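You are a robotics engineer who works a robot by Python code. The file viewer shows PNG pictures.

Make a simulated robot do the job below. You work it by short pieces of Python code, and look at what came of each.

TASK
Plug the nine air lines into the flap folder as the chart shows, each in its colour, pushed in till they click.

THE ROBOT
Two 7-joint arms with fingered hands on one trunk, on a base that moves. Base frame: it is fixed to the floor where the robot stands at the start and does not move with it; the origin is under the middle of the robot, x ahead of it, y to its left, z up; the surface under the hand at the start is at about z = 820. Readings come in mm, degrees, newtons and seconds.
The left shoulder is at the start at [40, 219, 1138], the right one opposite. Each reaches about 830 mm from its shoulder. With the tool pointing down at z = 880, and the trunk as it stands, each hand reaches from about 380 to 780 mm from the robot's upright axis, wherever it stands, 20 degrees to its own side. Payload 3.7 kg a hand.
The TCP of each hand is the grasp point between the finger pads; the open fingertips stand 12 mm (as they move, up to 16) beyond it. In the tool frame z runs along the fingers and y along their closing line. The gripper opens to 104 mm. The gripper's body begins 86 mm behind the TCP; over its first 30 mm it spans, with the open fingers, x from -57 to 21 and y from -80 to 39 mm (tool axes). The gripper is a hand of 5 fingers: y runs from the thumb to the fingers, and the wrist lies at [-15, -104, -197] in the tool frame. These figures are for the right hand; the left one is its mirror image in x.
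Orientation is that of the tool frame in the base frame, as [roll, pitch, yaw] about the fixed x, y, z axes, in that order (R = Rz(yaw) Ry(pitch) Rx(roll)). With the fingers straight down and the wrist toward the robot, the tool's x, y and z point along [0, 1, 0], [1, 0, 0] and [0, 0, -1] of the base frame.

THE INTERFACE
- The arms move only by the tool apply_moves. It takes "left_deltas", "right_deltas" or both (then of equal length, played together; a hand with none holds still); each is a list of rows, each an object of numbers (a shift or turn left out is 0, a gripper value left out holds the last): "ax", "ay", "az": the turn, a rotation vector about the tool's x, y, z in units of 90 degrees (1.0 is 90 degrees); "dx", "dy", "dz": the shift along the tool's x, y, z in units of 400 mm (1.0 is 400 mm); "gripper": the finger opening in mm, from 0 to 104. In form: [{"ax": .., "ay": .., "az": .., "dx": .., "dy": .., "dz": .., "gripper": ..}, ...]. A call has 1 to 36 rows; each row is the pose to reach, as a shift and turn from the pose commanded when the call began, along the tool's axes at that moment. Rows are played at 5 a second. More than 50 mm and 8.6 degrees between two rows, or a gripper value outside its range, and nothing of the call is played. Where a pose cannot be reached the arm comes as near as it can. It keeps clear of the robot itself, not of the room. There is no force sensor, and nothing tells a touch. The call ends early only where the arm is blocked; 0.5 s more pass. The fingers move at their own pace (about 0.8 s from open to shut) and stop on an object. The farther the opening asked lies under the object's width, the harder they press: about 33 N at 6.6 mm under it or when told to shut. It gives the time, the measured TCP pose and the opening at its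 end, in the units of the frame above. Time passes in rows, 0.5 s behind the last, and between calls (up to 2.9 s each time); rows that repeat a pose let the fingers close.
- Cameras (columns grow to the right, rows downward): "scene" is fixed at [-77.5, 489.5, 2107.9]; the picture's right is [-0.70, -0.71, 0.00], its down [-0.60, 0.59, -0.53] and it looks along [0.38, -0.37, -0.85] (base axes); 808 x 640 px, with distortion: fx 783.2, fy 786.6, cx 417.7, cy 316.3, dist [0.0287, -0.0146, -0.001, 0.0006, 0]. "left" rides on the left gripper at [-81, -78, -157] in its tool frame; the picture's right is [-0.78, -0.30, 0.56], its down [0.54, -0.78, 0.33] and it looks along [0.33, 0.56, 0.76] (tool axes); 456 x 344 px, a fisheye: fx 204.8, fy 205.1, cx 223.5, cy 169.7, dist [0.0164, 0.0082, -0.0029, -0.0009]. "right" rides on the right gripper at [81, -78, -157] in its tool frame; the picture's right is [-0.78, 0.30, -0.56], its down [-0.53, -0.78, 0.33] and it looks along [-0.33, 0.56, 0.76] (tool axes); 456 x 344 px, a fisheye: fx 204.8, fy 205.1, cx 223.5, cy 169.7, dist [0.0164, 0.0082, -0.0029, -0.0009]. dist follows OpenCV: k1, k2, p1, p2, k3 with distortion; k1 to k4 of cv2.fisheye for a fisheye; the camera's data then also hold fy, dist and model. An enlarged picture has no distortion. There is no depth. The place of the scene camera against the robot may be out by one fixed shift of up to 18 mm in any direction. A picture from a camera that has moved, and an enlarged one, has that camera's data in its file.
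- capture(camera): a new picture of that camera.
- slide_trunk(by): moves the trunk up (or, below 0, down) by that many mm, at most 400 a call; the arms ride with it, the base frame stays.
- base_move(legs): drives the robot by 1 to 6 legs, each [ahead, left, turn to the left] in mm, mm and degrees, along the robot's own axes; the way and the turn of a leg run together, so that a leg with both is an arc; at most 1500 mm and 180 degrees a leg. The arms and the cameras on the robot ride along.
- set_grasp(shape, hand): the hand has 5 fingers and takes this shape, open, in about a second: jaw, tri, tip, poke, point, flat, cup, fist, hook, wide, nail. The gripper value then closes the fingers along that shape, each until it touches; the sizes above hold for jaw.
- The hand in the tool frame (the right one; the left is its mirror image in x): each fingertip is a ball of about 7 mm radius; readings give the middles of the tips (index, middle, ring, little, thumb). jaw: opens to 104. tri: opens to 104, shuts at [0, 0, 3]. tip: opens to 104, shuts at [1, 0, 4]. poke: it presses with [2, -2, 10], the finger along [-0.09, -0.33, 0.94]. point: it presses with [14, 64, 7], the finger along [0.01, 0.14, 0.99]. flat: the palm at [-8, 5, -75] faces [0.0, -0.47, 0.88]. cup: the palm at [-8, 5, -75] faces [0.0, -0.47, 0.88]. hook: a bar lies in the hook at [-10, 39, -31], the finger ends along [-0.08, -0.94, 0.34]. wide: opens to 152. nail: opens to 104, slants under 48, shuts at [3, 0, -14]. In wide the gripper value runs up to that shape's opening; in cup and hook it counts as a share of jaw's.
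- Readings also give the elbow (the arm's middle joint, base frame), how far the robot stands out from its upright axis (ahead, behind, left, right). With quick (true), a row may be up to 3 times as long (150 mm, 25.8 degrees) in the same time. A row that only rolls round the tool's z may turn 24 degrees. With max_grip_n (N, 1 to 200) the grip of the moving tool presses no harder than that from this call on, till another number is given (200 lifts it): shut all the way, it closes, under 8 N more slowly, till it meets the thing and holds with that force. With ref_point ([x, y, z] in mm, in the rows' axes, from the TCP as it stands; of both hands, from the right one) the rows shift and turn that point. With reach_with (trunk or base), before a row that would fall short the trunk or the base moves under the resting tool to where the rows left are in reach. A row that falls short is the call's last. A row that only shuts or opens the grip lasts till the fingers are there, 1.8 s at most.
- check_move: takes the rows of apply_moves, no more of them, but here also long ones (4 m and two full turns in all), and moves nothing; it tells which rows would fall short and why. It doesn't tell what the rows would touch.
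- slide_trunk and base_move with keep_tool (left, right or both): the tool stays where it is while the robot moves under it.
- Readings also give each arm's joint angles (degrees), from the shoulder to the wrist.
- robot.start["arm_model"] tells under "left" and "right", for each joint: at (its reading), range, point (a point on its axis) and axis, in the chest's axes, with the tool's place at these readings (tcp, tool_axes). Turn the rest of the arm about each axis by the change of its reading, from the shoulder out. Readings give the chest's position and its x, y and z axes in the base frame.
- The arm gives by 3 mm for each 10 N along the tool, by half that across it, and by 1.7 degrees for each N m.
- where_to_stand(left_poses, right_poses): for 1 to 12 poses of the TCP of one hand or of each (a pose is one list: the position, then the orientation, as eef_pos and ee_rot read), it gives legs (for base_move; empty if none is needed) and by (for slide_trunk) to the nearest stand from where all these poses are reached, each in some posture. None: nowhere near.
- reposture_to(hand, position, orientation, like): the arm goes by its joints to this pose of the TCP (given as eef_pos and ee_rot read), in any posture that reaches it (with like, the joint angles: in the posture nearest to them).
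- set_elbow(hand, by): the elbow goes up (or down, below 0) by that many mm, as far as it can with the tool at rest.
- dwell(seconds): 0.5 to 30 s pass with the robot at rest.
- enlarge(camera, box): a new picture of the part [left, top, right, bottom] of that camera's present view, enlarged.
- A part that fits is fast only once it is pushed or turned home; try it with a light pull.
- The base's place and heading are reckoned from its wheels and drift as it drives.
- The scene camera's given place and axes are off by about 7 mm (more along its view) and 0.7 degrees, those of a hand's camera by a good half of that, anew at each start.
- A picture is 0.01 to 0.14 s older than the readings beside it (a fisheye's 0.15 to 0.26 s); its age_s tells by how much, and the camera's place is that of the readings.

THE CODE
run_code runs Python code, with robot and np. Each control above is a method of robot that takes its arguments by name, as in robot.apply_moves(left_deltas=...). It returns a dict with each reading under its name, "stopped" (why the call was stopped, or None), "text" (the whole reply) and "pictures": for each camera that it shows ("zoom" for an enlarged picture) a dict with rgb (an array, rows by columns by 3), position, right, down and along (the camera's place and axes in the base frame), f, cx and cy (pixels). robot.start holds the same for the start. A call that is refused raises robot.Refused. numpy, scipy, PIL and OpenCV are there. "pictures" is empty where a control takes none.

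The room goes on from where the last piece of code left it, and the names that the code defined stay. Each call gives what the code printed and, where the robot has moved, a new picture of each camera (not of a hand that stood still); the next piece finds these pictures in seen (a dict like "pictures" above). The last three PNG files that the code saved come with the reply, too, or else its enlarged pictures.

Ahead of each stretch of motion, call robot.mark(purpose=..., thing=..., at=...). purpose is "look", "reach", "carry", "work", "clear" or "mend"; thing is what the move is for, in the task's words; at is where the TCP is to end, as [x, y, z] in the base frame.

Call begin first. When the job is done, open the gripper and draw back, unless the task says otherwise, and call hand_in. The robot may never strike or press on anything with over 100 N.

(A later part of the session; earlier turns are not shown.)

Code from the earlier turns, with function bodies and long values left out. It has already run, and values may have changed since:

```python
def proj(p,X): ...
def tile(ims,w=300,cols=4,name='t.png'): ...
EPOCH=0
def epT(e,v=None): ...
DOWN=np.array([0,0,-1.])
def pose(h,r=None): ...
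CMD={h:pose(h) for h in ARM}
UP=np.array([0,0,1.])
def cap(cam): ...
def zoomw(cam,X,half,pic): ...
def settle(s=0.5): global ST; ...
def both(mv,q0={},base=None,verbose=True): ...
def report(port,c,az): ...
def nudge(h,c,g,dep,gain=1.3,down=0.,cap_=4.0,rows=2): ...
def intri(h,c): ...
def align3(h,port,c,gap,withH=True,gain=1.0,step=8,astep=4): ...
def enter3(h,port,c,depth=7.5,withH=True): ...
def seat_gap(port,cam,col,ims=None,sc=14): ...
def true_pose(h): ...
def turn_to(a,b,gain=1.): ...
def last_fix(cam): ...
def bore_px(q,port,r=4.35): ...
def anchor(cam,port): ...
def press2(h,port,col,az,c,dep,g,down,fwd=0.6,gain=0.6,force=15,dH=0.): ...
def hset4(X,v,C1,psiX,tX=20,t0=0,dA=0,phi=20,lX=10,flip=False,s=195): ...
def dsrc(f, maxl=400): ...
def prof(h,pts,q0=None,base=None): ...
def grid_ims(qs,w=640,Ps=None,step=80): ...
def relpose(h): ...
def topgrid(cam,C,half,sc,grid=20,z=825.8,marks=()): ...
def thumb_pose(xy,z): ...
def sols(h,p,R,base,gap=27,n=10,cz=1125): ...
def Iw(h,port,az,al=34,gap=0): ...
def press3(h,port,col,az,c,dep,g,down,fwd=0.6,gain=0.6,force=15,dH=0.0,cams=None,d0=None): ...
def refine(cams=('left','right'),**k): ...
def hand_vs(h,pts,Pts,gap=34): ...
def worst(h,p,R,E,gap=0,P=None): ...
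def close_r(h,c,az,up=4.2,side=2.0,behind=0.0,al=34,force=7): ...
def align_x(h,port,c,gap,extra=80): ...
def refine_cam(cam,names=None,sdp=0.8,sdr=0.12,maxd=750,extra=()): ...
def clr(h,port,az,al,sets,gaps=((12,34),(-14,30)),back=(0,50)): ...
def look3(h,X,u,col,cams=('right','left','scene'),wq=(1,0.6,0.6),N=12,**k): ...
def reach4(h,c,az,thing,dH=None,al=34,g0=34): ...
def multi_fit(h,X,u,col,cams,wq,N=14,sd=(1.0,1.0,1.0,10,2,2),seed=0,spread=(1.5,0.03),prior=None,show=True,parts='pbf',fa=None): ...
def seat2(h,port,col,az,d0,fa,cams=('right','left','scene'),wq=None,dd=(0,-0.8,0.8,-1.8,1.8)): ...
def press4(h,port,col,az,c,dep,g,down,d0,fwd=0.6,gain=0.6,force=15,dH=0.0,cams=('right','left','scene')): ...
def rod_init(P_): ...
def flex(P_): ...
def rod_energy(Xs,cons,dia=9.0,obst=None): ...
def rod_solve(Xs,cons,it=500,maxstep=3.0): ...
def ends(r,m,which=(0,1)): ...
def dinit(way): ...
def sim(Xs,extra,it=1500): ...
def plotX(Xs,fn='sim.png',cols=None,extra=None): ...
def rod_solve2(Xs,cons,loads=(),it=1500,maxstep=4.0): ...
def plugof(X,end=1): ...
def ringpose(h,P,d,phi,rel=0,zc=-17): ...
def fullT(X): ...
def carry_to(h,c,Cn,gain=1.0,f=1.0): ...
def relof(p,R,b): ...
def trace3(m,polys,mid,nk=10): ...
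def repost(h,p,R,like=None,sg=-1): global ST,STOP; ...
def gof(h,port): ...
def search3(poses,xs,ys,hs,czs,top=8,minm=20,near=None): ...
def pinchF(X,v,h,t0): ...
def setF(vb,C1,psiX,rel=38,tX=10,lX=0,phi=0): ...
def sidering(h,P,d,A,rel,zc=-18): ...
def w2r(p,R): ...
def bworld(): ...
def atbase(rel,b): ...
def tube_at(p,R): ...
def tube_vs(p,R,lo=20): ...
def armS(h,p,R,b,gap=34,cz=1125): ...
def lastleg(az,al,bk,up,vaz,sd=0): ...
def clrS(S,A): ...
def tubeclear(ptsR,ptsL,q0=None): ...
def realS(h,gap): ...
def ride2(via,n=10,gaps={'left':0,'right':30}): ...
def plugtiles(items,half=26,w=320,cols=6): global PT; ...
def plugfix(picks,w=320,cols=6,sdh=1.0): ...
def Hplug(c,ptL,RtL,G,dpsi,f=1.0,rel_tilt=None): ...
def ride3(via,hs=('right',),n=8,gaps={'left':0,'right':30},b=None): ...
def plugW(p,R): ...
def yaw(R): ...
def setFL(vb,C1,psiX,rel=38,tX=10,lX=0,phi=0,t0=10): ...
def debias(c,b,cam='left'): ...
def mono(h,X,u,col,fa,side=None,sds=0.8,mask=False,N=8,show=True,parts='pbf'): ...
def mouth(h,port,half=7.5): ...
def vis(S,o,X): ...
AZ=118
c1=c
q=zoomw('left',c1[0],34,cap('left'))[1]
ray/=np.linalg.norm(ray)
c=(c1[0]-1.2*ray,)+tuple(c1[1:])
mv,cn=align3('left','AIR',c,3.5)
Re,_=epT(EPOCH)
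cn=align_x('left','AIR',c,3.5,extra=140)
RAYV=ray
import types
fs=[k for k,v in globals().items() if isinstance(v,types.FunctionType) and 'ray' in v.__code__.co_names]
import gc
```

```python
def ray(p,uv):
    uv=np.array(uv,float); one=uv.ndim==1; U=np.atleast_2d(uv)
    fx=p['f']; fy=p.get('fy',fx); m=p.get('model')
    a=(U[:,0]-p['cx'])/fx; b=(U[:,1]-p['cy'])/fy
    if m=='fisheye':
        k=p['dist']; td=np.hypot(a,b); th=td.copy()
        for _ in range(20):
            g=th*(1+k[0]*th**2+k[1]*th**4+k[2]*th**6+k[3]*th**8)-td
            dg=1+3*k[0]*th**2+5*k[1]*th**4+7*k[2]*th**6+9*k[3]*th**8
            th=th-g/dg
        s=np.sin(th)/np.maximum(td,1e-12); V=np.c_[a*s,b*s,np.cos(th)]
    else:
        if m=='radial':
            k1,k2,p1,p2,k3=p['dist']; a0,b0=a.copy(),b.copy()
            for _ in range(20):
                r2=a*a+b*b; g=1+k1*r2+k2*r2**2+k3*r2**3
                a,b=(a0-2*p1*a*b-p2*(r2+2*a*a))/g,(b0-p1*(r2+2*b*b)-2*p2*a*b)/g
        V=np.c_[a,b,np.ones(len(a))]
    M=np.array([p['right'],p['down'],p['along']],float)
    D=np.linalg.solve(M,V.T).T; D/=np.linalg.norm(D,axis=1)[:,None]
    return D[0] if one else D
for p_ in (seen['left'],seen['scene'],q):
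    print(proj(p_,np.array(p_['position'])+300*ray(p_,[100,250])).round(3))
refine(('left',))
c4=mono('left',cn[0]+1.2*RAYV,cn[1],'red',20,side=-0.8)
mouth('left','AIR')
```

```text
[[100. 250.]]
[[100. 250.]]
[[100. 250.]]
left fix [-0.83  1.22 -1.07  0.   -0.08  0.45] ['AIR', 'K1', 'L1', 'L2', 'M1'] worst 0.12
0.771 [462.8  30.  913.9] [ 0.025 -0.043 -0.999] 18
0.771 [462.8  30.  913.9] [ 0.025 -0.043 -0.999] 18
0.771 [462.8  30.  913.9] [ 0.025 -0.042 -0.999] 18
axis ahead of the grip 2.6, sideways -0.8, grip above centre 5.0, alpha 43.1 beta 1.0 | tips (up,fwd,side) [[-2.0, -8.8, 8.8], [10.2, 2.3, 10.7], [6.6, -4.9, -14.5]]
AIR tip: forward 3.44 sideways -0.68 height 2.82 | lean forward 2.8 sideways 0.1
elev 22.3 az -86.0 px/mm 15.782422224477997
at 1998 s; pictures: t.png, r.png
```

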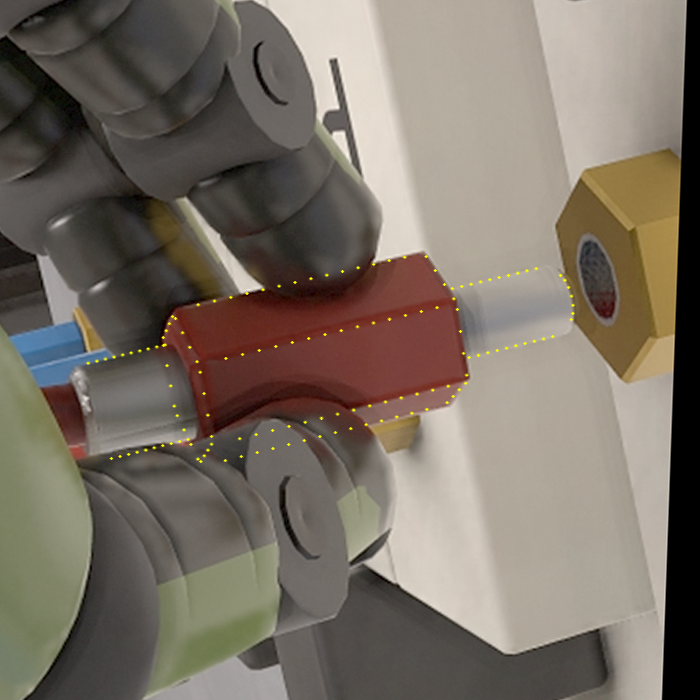

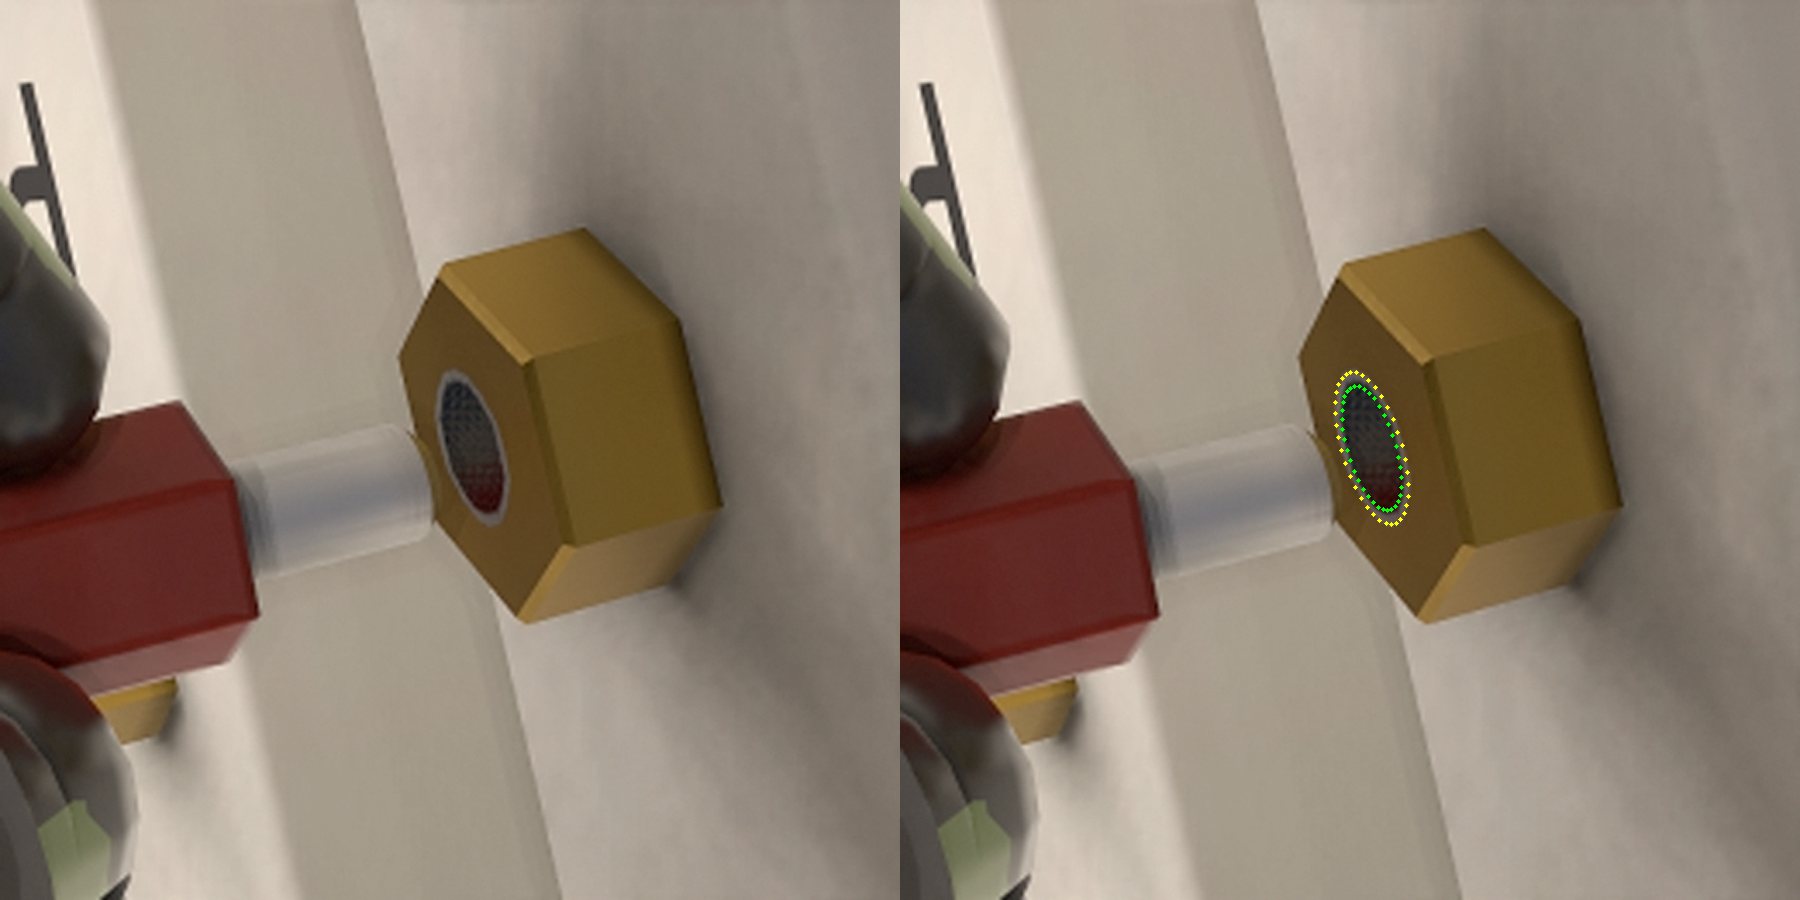

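```python
q=zoomw('left',c4[0],34,cap('left'))[1]; Pc=np.array(q['position'])
def along(X,t): 
    d=X-Pc; return X+t*d/np.linalg.norm(d)
Cc=along(c4[0],-2.2); Tt=along(c4[0]+27*c4[1],-3.0); uu=(Tt-Cc)/np.linalg.norm(Tt-Cc)
c=(Cc,uu)+tuple(c4[2:])
report('AIR',c,AZ); intri('left',c)
BE=pose('left')[0]-CMD['left'][0]; print(BE)
enter3('left','AIR',c,depth=5); settle(0.5)
refine(('left',))
print('lag',(pose('left')[0]-CMD['left'][0]-BE).round(1))
mouth('left','AIR')
```

```text
AIR tip: forward 0.90 sideways 0.46 height 3.33 | lean forward 1.6 sideways 0.7
axis ahead of the grip 0.8, sideways -1.6, grip above centre 4.4, alpha 41.9 beta 0.4 | tips (up,fwd,side) [[-2.7, -6.8, 9.8], [9.8, 4.0, 11.4], [5.7, -3.1, -13.7]]
[-0.47849875  1.55728749  0.16631839]
t 1999.8 stopped None
left [459.4  12.9 912.9] err [1.3 2.8 0.7] [ 0.1  0.  -0. ] gap 9.6 tips [-8.7, 7.9, 4.4] [-0.1, -15.6, 1.7] q [54, 48, -54, 104, 102, -53, -103] elbow [395.9, 459.6, 999.1] cz 1122.2
right [ 454.   -47.3 1058.7] err [ 1.4 -0.2 -1.7] [-0.3 -0.2  0.1] gap 0.0 tips [4.9, -11.9, -4.0] [-5.7, 8.9, -4.2] q [111, -3, -100, 88, 54, -106, 84] elbow [182.1, -136.6, 1234.1] cz 1122.2
left fix [-1.82  0.54 -0.45 -0.02 -0.09  0.22] ['AIR', 'K1', 'L1', 'L2'] worst 0.1
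lag [2.1 1.3 0.3]
elev 20.0 az -86.0 px/mm 16.087052233519696
at 2000 s; pictures: scene, right, left, r.png
```

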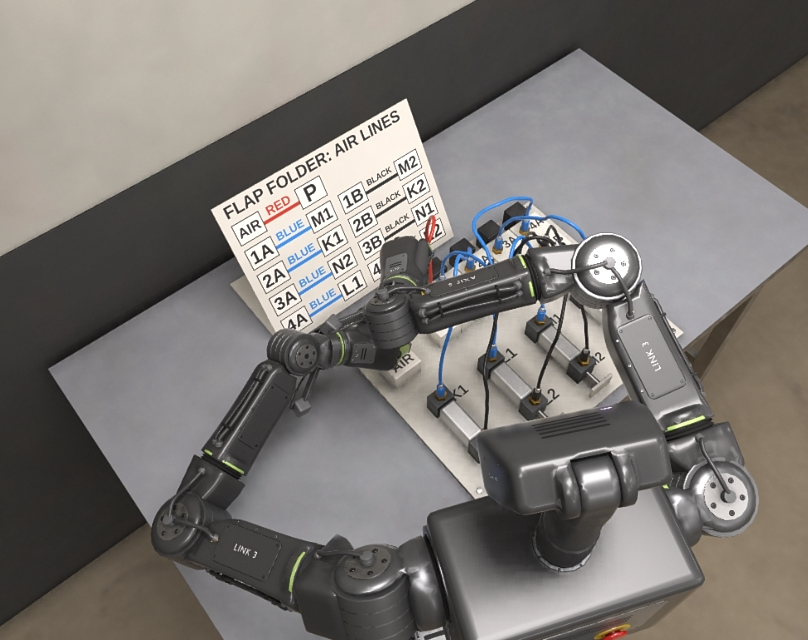

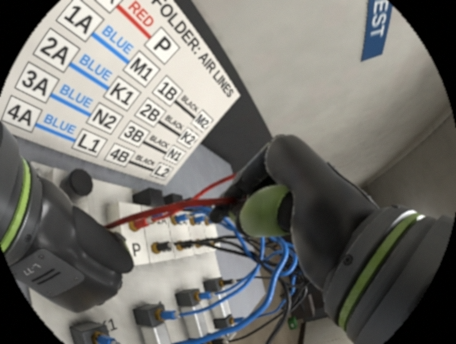

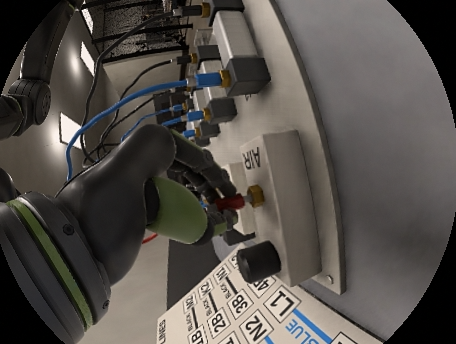

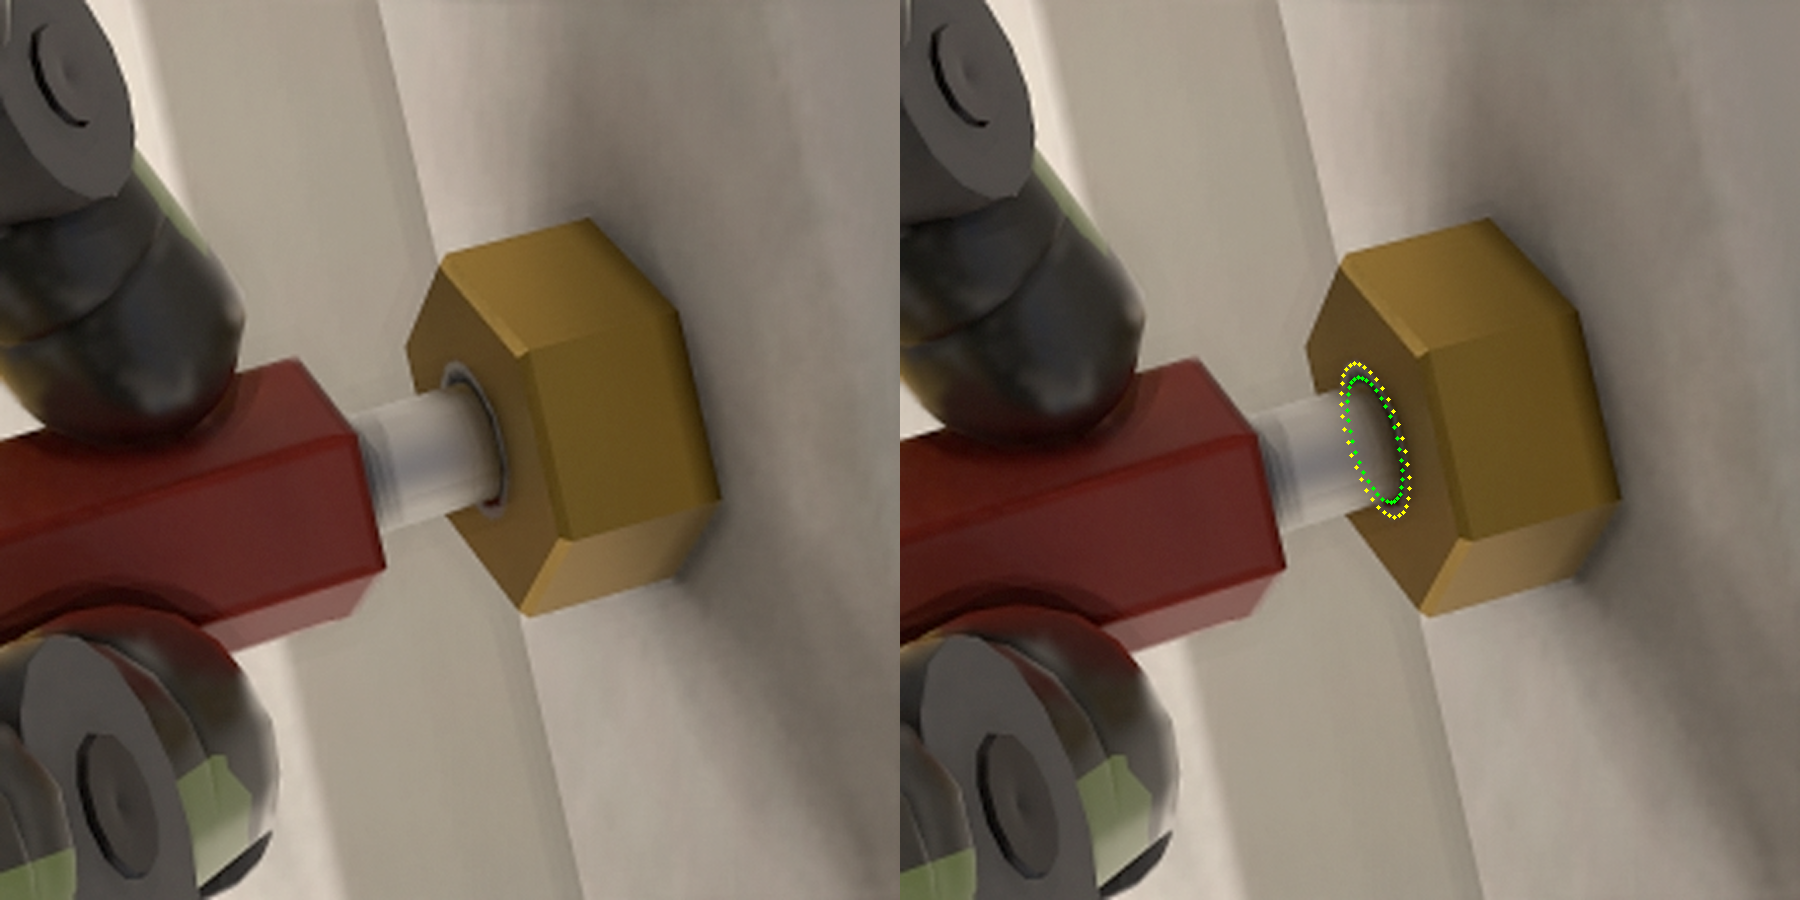

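```python
c,dep,g=seat2('left','AIR','red',AZ,4.5,20,cams=('left',))
dsrc(nudge)
```

```text
left fix [-2.    0.59 -0.25  0.02 -0.1   0.25] ['AIR', 'K1', 'L1', 'L2', 'M1'] worst 0.09
AIR depth 4.0 lean fwd 1.5 side -2.5 flat 19 score 0.87 | grip fwd -1.1 side -0.7 up 26.5 alt [(0.87, np.float64(4.0)), (0.87, np.float64(4.0)), (0.87, np.float64(4.0)), (0.87, np.float64(4.0)), (0.87, np.float64(4.0))]
lag [2.1 1.3 0.3]
axis ahead of the grip 0.3, sideways -1.9, grip above centre 3.5, alpha 41.7 beta 3.6 | tips (up,fwd,side) [[-4.0, -6.2, 9.7], [9.4, 4.8, 12.2], [4.6, -1.7, -12.3]]
nudge (h, c, g, dep, gain=1.3, down=0.0, cap_=4.0, rows=2)
  epT EPOCH ()/1 unpack_sequenc ->('Re', '_'); np .r_ c 1 [] None 2 binary_slice 0 t2 [] g 2 [] dep 0.55 * + * gain * ->lat; np .linalg .norm lat ()/1 ->('n', 'lat'); min 1 cap_ max n 1e-06 ()/2 / ()/2 *= ->lat; CMD h [] unpack_sequenc ->('pc', 'Rc');
  range rows ()/1 get_iter i swap l0 swap get_iter for_iter ->('i', 'pc'); Re .T lat min i 1 + max rows 1 - 1 ()/2 / 1 ()/2 * @ + UP down * i 1 + * rows / - Rc t2 list_append jump_backward end_for ->pts; ->i;
  print 'nudge' lat .round 1 ()/1 'down' round down 1 ()/2 ()/4 pts RET
  swap
  swap ->i; reraise
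at 2000 s; pictures: t.png
```

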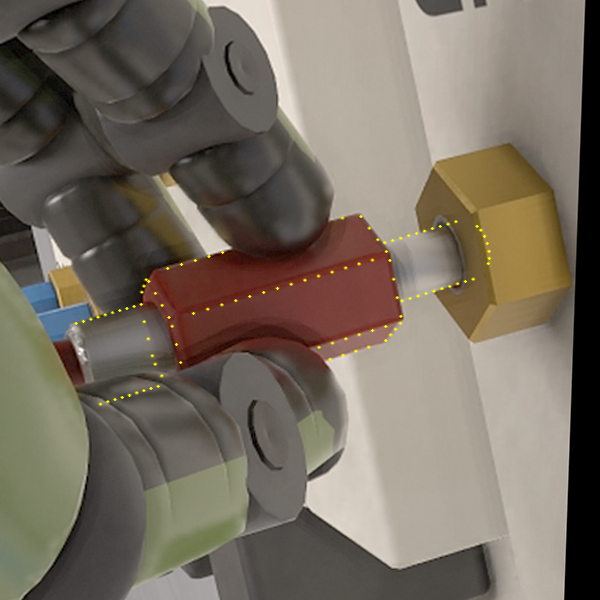

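```python
c,dep,g=press4('left','AIR','red',AZ,c,dep,g,down=9.5,d0=9.5,fwd=1.4,gain=0.9,force=20,dH=4,cams=('left',))
```

```text
nudge [-0.7 -1.2  0. ] down 9.5
t 2001.6 stopped None
left [458.3  10.5 905.7] err [0.3 2.7 3. ] [ 0.  -0.1  0.2] gap 5.3 tips [-9.1, 7.1, 3.9] [0.3, -12.7, 2.9] q [53, 47, -54, 103, 101, -53, -104] elbow [394.1, 453.0, 993.6] cz 1123.0
right [ 452.4  -47.4 1056. ] err [-0.2 -0.3 -0.4] [-0.3 -0.2  0.1] gap 0.0 tips [3.7, -10.3, -1.4] [-5.3, 7.7, -3.1] q [111, -3, -100, 88, 53, -106, 84] elbow [182.8, -137.1, 1232.8] cz 1123.0
left fix [-1.18  0.8  -0.01  0.06 -0.04  0.3 ] ['AIR', 'K1', 'L1', 'L2', 'M1'] worst 0.11
AIR depth 8.2 lean fwd -1.3 side 0.6 flat 15 score 1.04 | grip fwd 0.6 side -2.3 up 21.5 alt [(1.04, np.float64(8.2)), (1.03, np.float64(8.3)), (1.03, np.float64(8.2)), (1.03, np.float64(8.2)), (1.03, np.float64(8.2))]
lag [0.8 1.2 2.8]
axis ahead of the grip -0.0, sideways -1.9, grip above centre 2.7, alpha 38.7 beta 0.4 | tips (up,fwd,side) [[-4.6, -6.2, 9.3], [8.7, 4.8, 11.0], [3.5, -1.1, -10.5]]
at 2002 s; pictures: scene, right, left, t.png
```

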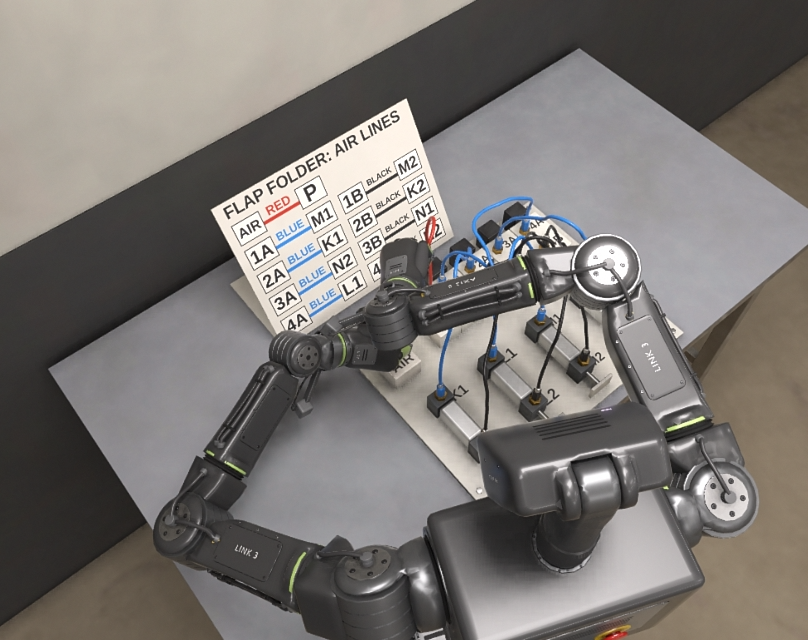

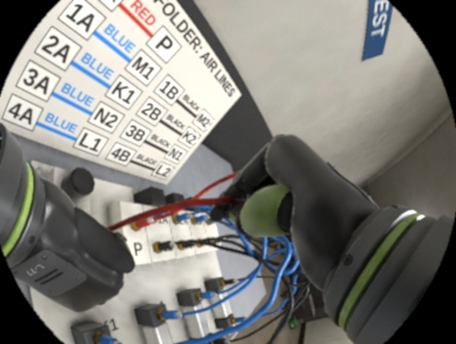

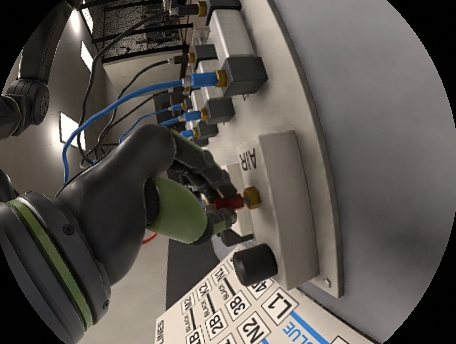

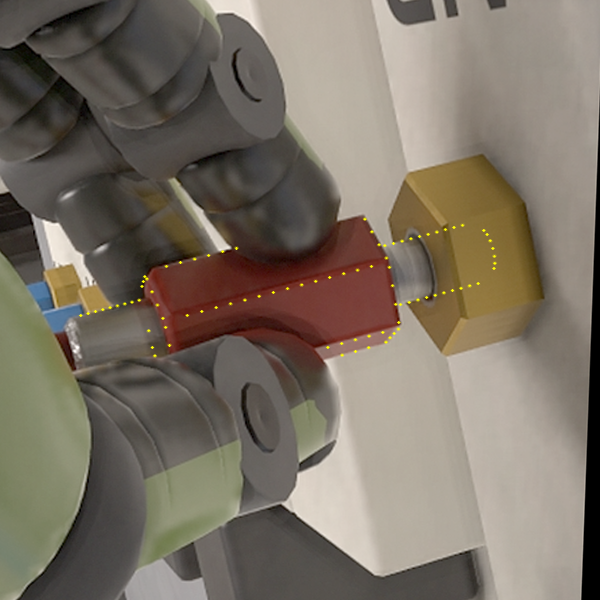

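```python
c,dep,g=press4('left','AIR','red',AZ,c,dep,g,down=9,d0=13,fwd=2.4,gain=0.4,force=23,dH=3,cams=('left',))
```

```text
nudge [-0.   0.3  0. ] down 9
t 2004.1 stopped None
left [458.3  11.3 904.3] err [-0.8  5.4 10.6] [-0.6 -0.3  0.2] gap 6.0 tips [-9.2, 5.5, 3.0] [2.0, -13.2, 1.9] q [53, 47, -54, 103, 101, -52, -105] elbow [392.7, 456.9, 993.3] cz 1122.7
right [ 452.4  -46.3 1053.5] err [-0.2  0.8  0.1] [-0.3 -0.2  0.1] gap 0.0 tips [3.7, -10.3, -1.4] [-5.6, 8.1, -3.4] q [110, -3, -100, 88, 53, -105, 84] elbow [180.2, -136.7, 1229.4] cz 1122.7
left fix [-2.77  0.07 -0.31  0.04  0.02  0.35] ['AIR', 'K1', 'L2', 'M1'] worst 0.09
AIR depth 11.4 lean fwd -1.6 side 0.3 flat 15 score 1.05 | grip fwd 0.1 side -2.0 up 16.3 alt [(1.05, np.float64(11.4)), (1.05, np.float64(11.4)), (1.05, np.float64(11.4)), (1.05, np.float64(11.4)), (1.05, np.float64(11.4))]
lag [-0.4  5.6  8.1]
axis ahead of the grip 0.5, sideways -1.9, grip above centre 0.7, alpha 38.2 beta 0.7 | tips (up,fwd,side) [[-6.2, -7.4, 7.6], [9.7, 7.4, 10.0], [3.5, -1.4, -11.0]]
at 2005 s; pictures: scene, right, left, t.png
```

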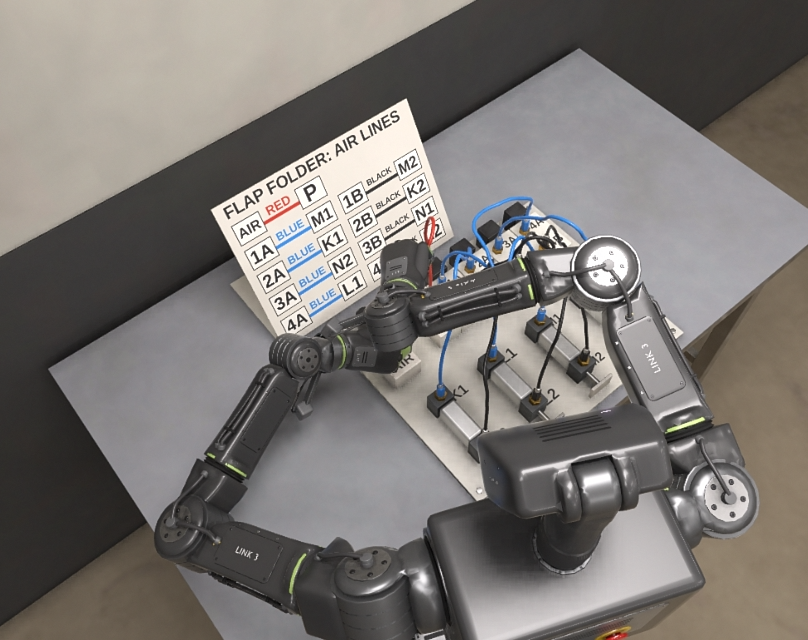

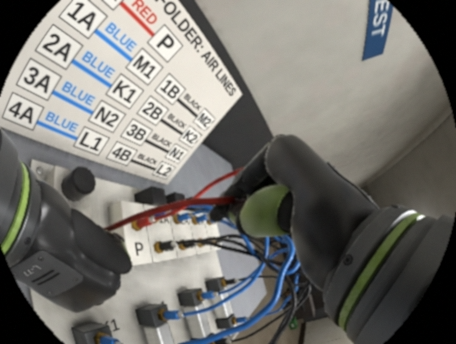

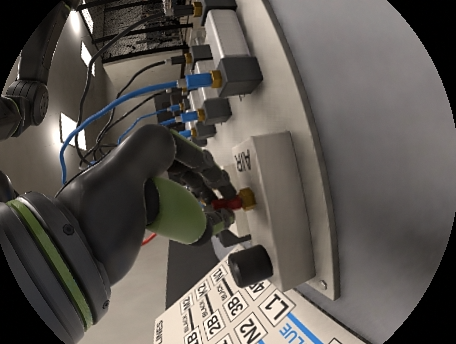

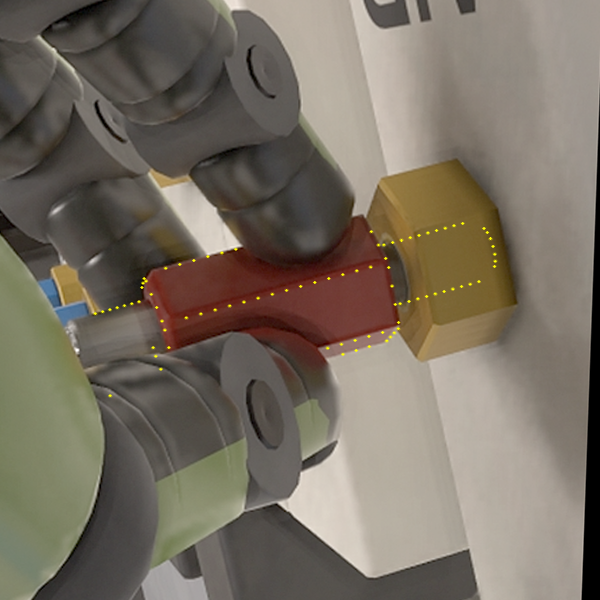

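```python
c,dep,g=press4('left','AIR','red',AZ,c,dep,g,down=5,d0=14.2,fwd=1.3,gain=0.4,force=25,dH=2,cams=('left',))
```

```text
nudge [-0.1  0.2  0. ] down 5
t 2005.5 stopped None
left [456.9  10.1 899.3] err [-2.7  5.1 10.6] [-0.3 -0.2 -0. ] gap 6.2 tips [-9.1, 4.5, 2.5] [2.0, -13.2, 1.9] q [52, 47, -54, 103, 101, -52, -105] elbow [391.6, 457.9, 992.2] cz 1120.7
right [ 452.   -46.1 1052.5] err [-0.6  1.   1.1] [-0.4 -0.4  0.1] gap 0.0 tips [3.5, -11.3, -3.0] [-5.6, 8.1, -3.4] q [108, -3, -98, 88, 50, -107, 82] elbow [184.2, -140.6, 1217.5] cz 1120.7
left fix [-2.65  0.99 -0.66 -0.    0.02  0.35] ['AIR', 'K1', 'L1', 'L2', 'M1'] worst 0.06
AIR depth 14.1 lean fwd -5.5 side 0.7 flat 8 score 1.19 | grip fwd 0.0 side -2.5 up 13.6 alt [(1.19, np.float64(14.1)), (1.19, np.float64(14.1)), (1.19, np.float64(14.1)), (1.19, np.float64(14.1)), (1.19, np.float64(14.1))]
lag [-2.2  3.7 10.4]
axis ahead of the grip 1.6, sideways -1.4, grip above centre 0.7, alpha 34.3 beta 0.3 | tips (up,fwd,side) [[-6.3, -8.4, 6.2], [13.8, 5.6, 8.8], [3.3, -2.6, -11.4]]
at 2006 s; pictures: scene, t.png
```

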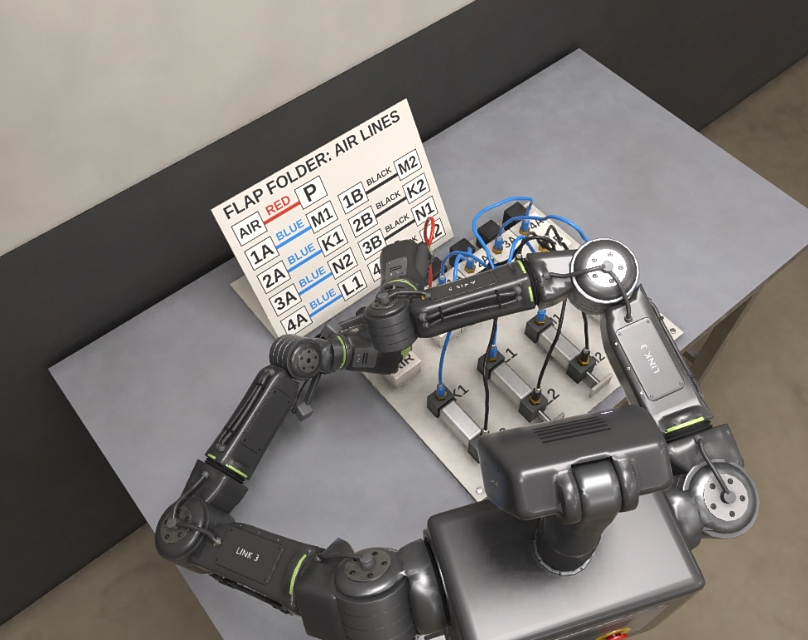

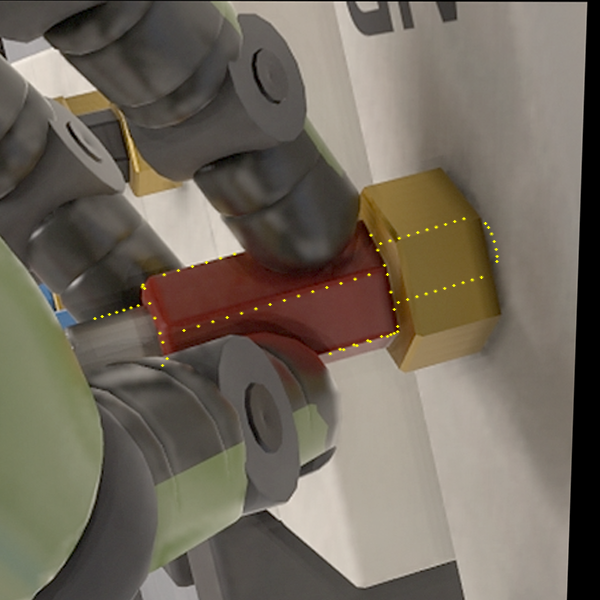

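```python
ims=[]; seat_gap('AIR','left','red',ims); tile(ims,700,2,'s.png'); mouth('left','AIR')
```

```text
AIR left gap -2.10 edge 3.5
elev 16.2 az -86.0 px/mm 16.807986267747335
at 2006 s; pictures: s.png, r.png
```

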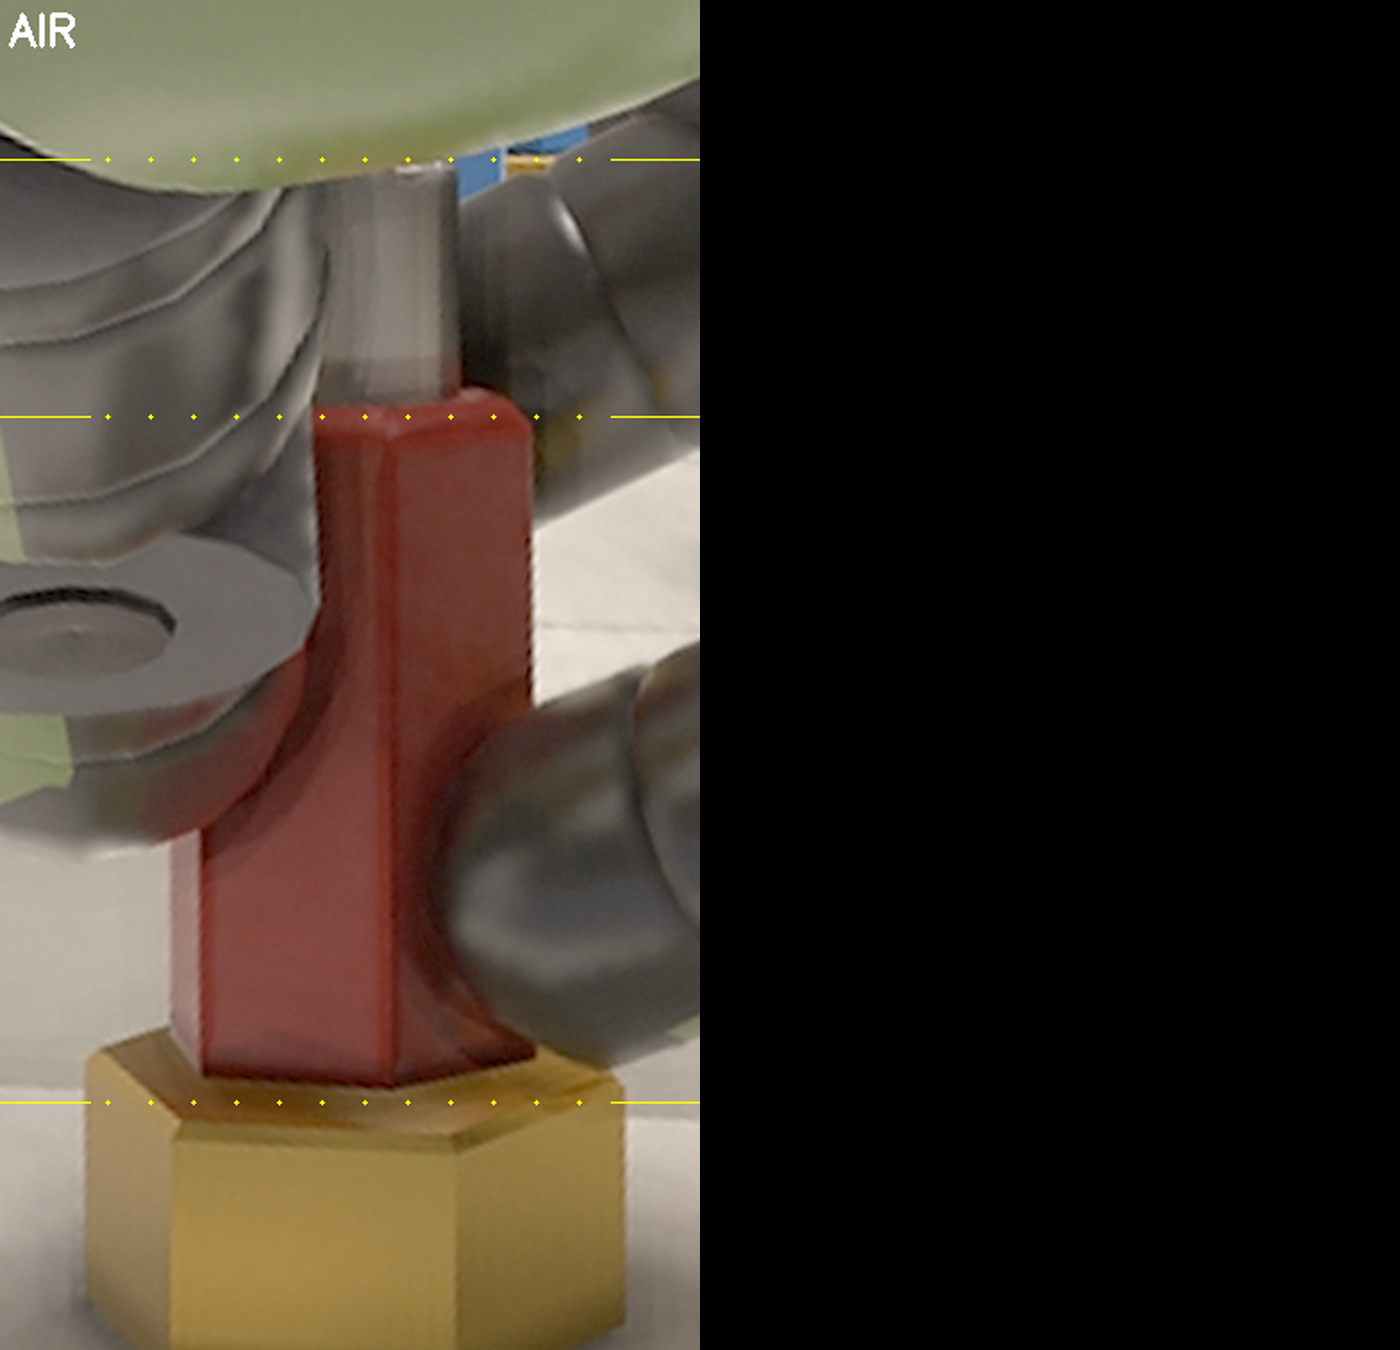

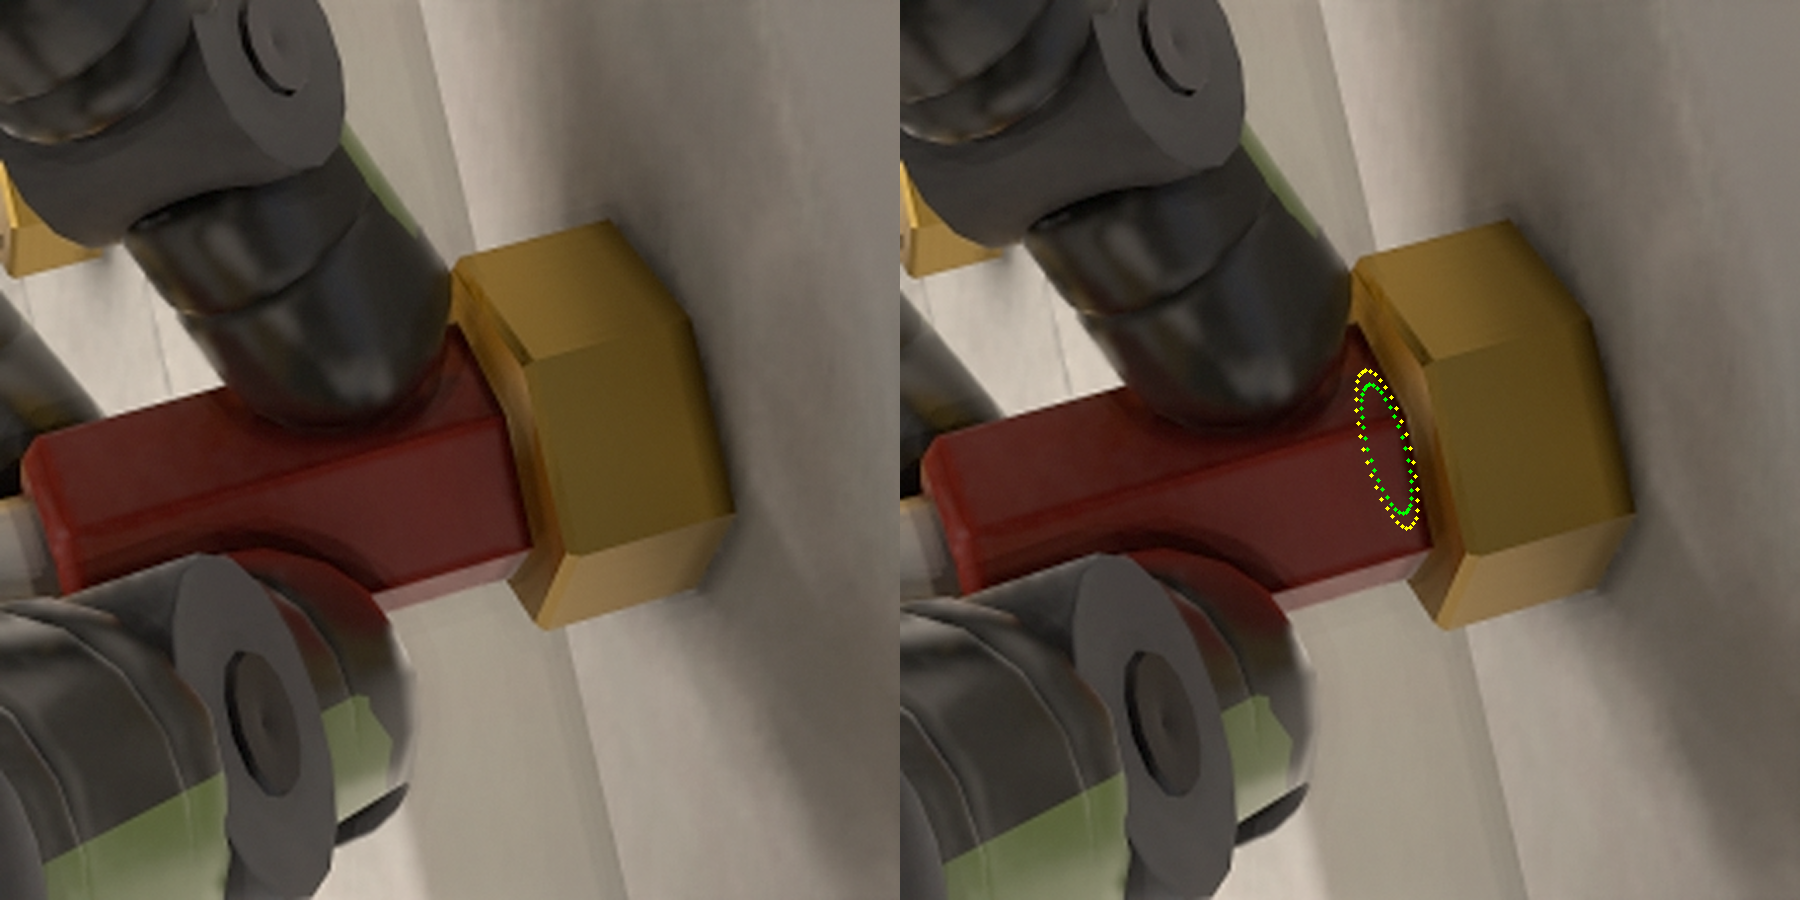

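```python
ims=[]
for p_,col in (('AIR','red'),('K1','blue'),('L1','blue'),('K2','black')):
    try: seat_gap(p_,'left',col,ims)
    except Exception as e: print(p_,e)
tile(ims,400,4,'s.png')
```

```text
AIR left gap -2.10 edge 4.0
K1 left gap 7.72 edge 9.5
L1 left gap 7.59 edge 8.0
K2 left gap 7.36 edge 10.2
at 2006 s; pictures: s.png
```

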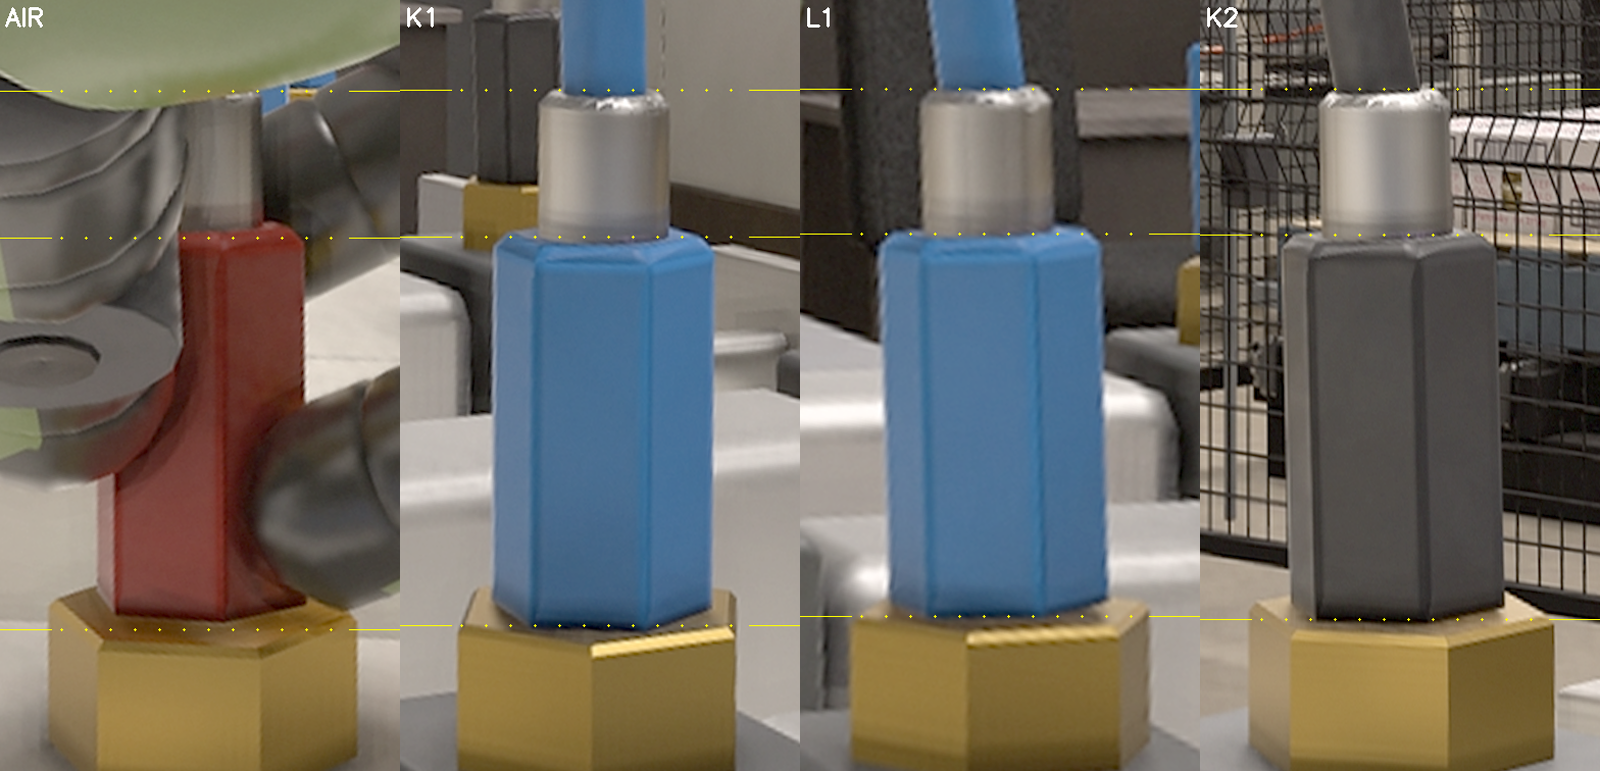

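```python
c=(c[0],DOWN.copy())+tuple(c[2:])
c,dep,g=press4('left','AIR','red',AZ,c,dep,g,down=2.5,d0=14.6,fwd=0.4,gain=0.0,force=26,dH=0,cams=('left',))
ims=[]
for p_,col in (('AIR','red'),('K1','blue')): seat_gap(p_,'left',col,ims)
tile(ims,400,4,'s.png')
```

```text
nudge [0. 0. 0.] down 2.5
t 2006.5 stopped None
left [456.7  10.2 899.1] err [-3.1  5.6 12.9] [-0.6 -0.2 -0. ] gap 5.8 tips [-9.1, 4.5, 2.5] [3.1, -13.6, 1.5] q [52, 47, -54, 103, 101, -52, -105] elbow [393.7, 456.4, 991.0] cz 1120.9
left fix [-1.48 -0.07 -0.72  0.02 -0.04  0.35] ['AIR', 'K1', 'L1', 'L2', 'M1'] worst 0.06
AIR depth 13.9 lean fwd -4.7 side 0.5 flat 7 score 1.16 | grip fwd -0.1 side -2.6 up 13.5 alt [(1.16, np.float64(13.9)), (1.16, np.float64(13.9)), (1.16, np.float64(13.9)), (1.16, np.float64(14.0)), (1.16, np.float64(13.9))]
lag [-2.6  3.9 12.7]
axis ahead of the grip 1.4, sideways -1.7, grip above centre 0.4, alpha 34.9 beta 0.4 | tips (up,fwd,side) [[-6.5, -8.3, 6.4], [13.4, 5.9, 9.1], [4.2, -2.2, -11.6]]
AIR left gap -1.98 edge 3.8
K1 left gap 7.85 edge 8.6
at 2007 s; pictures: scene, t.png, s.png
```

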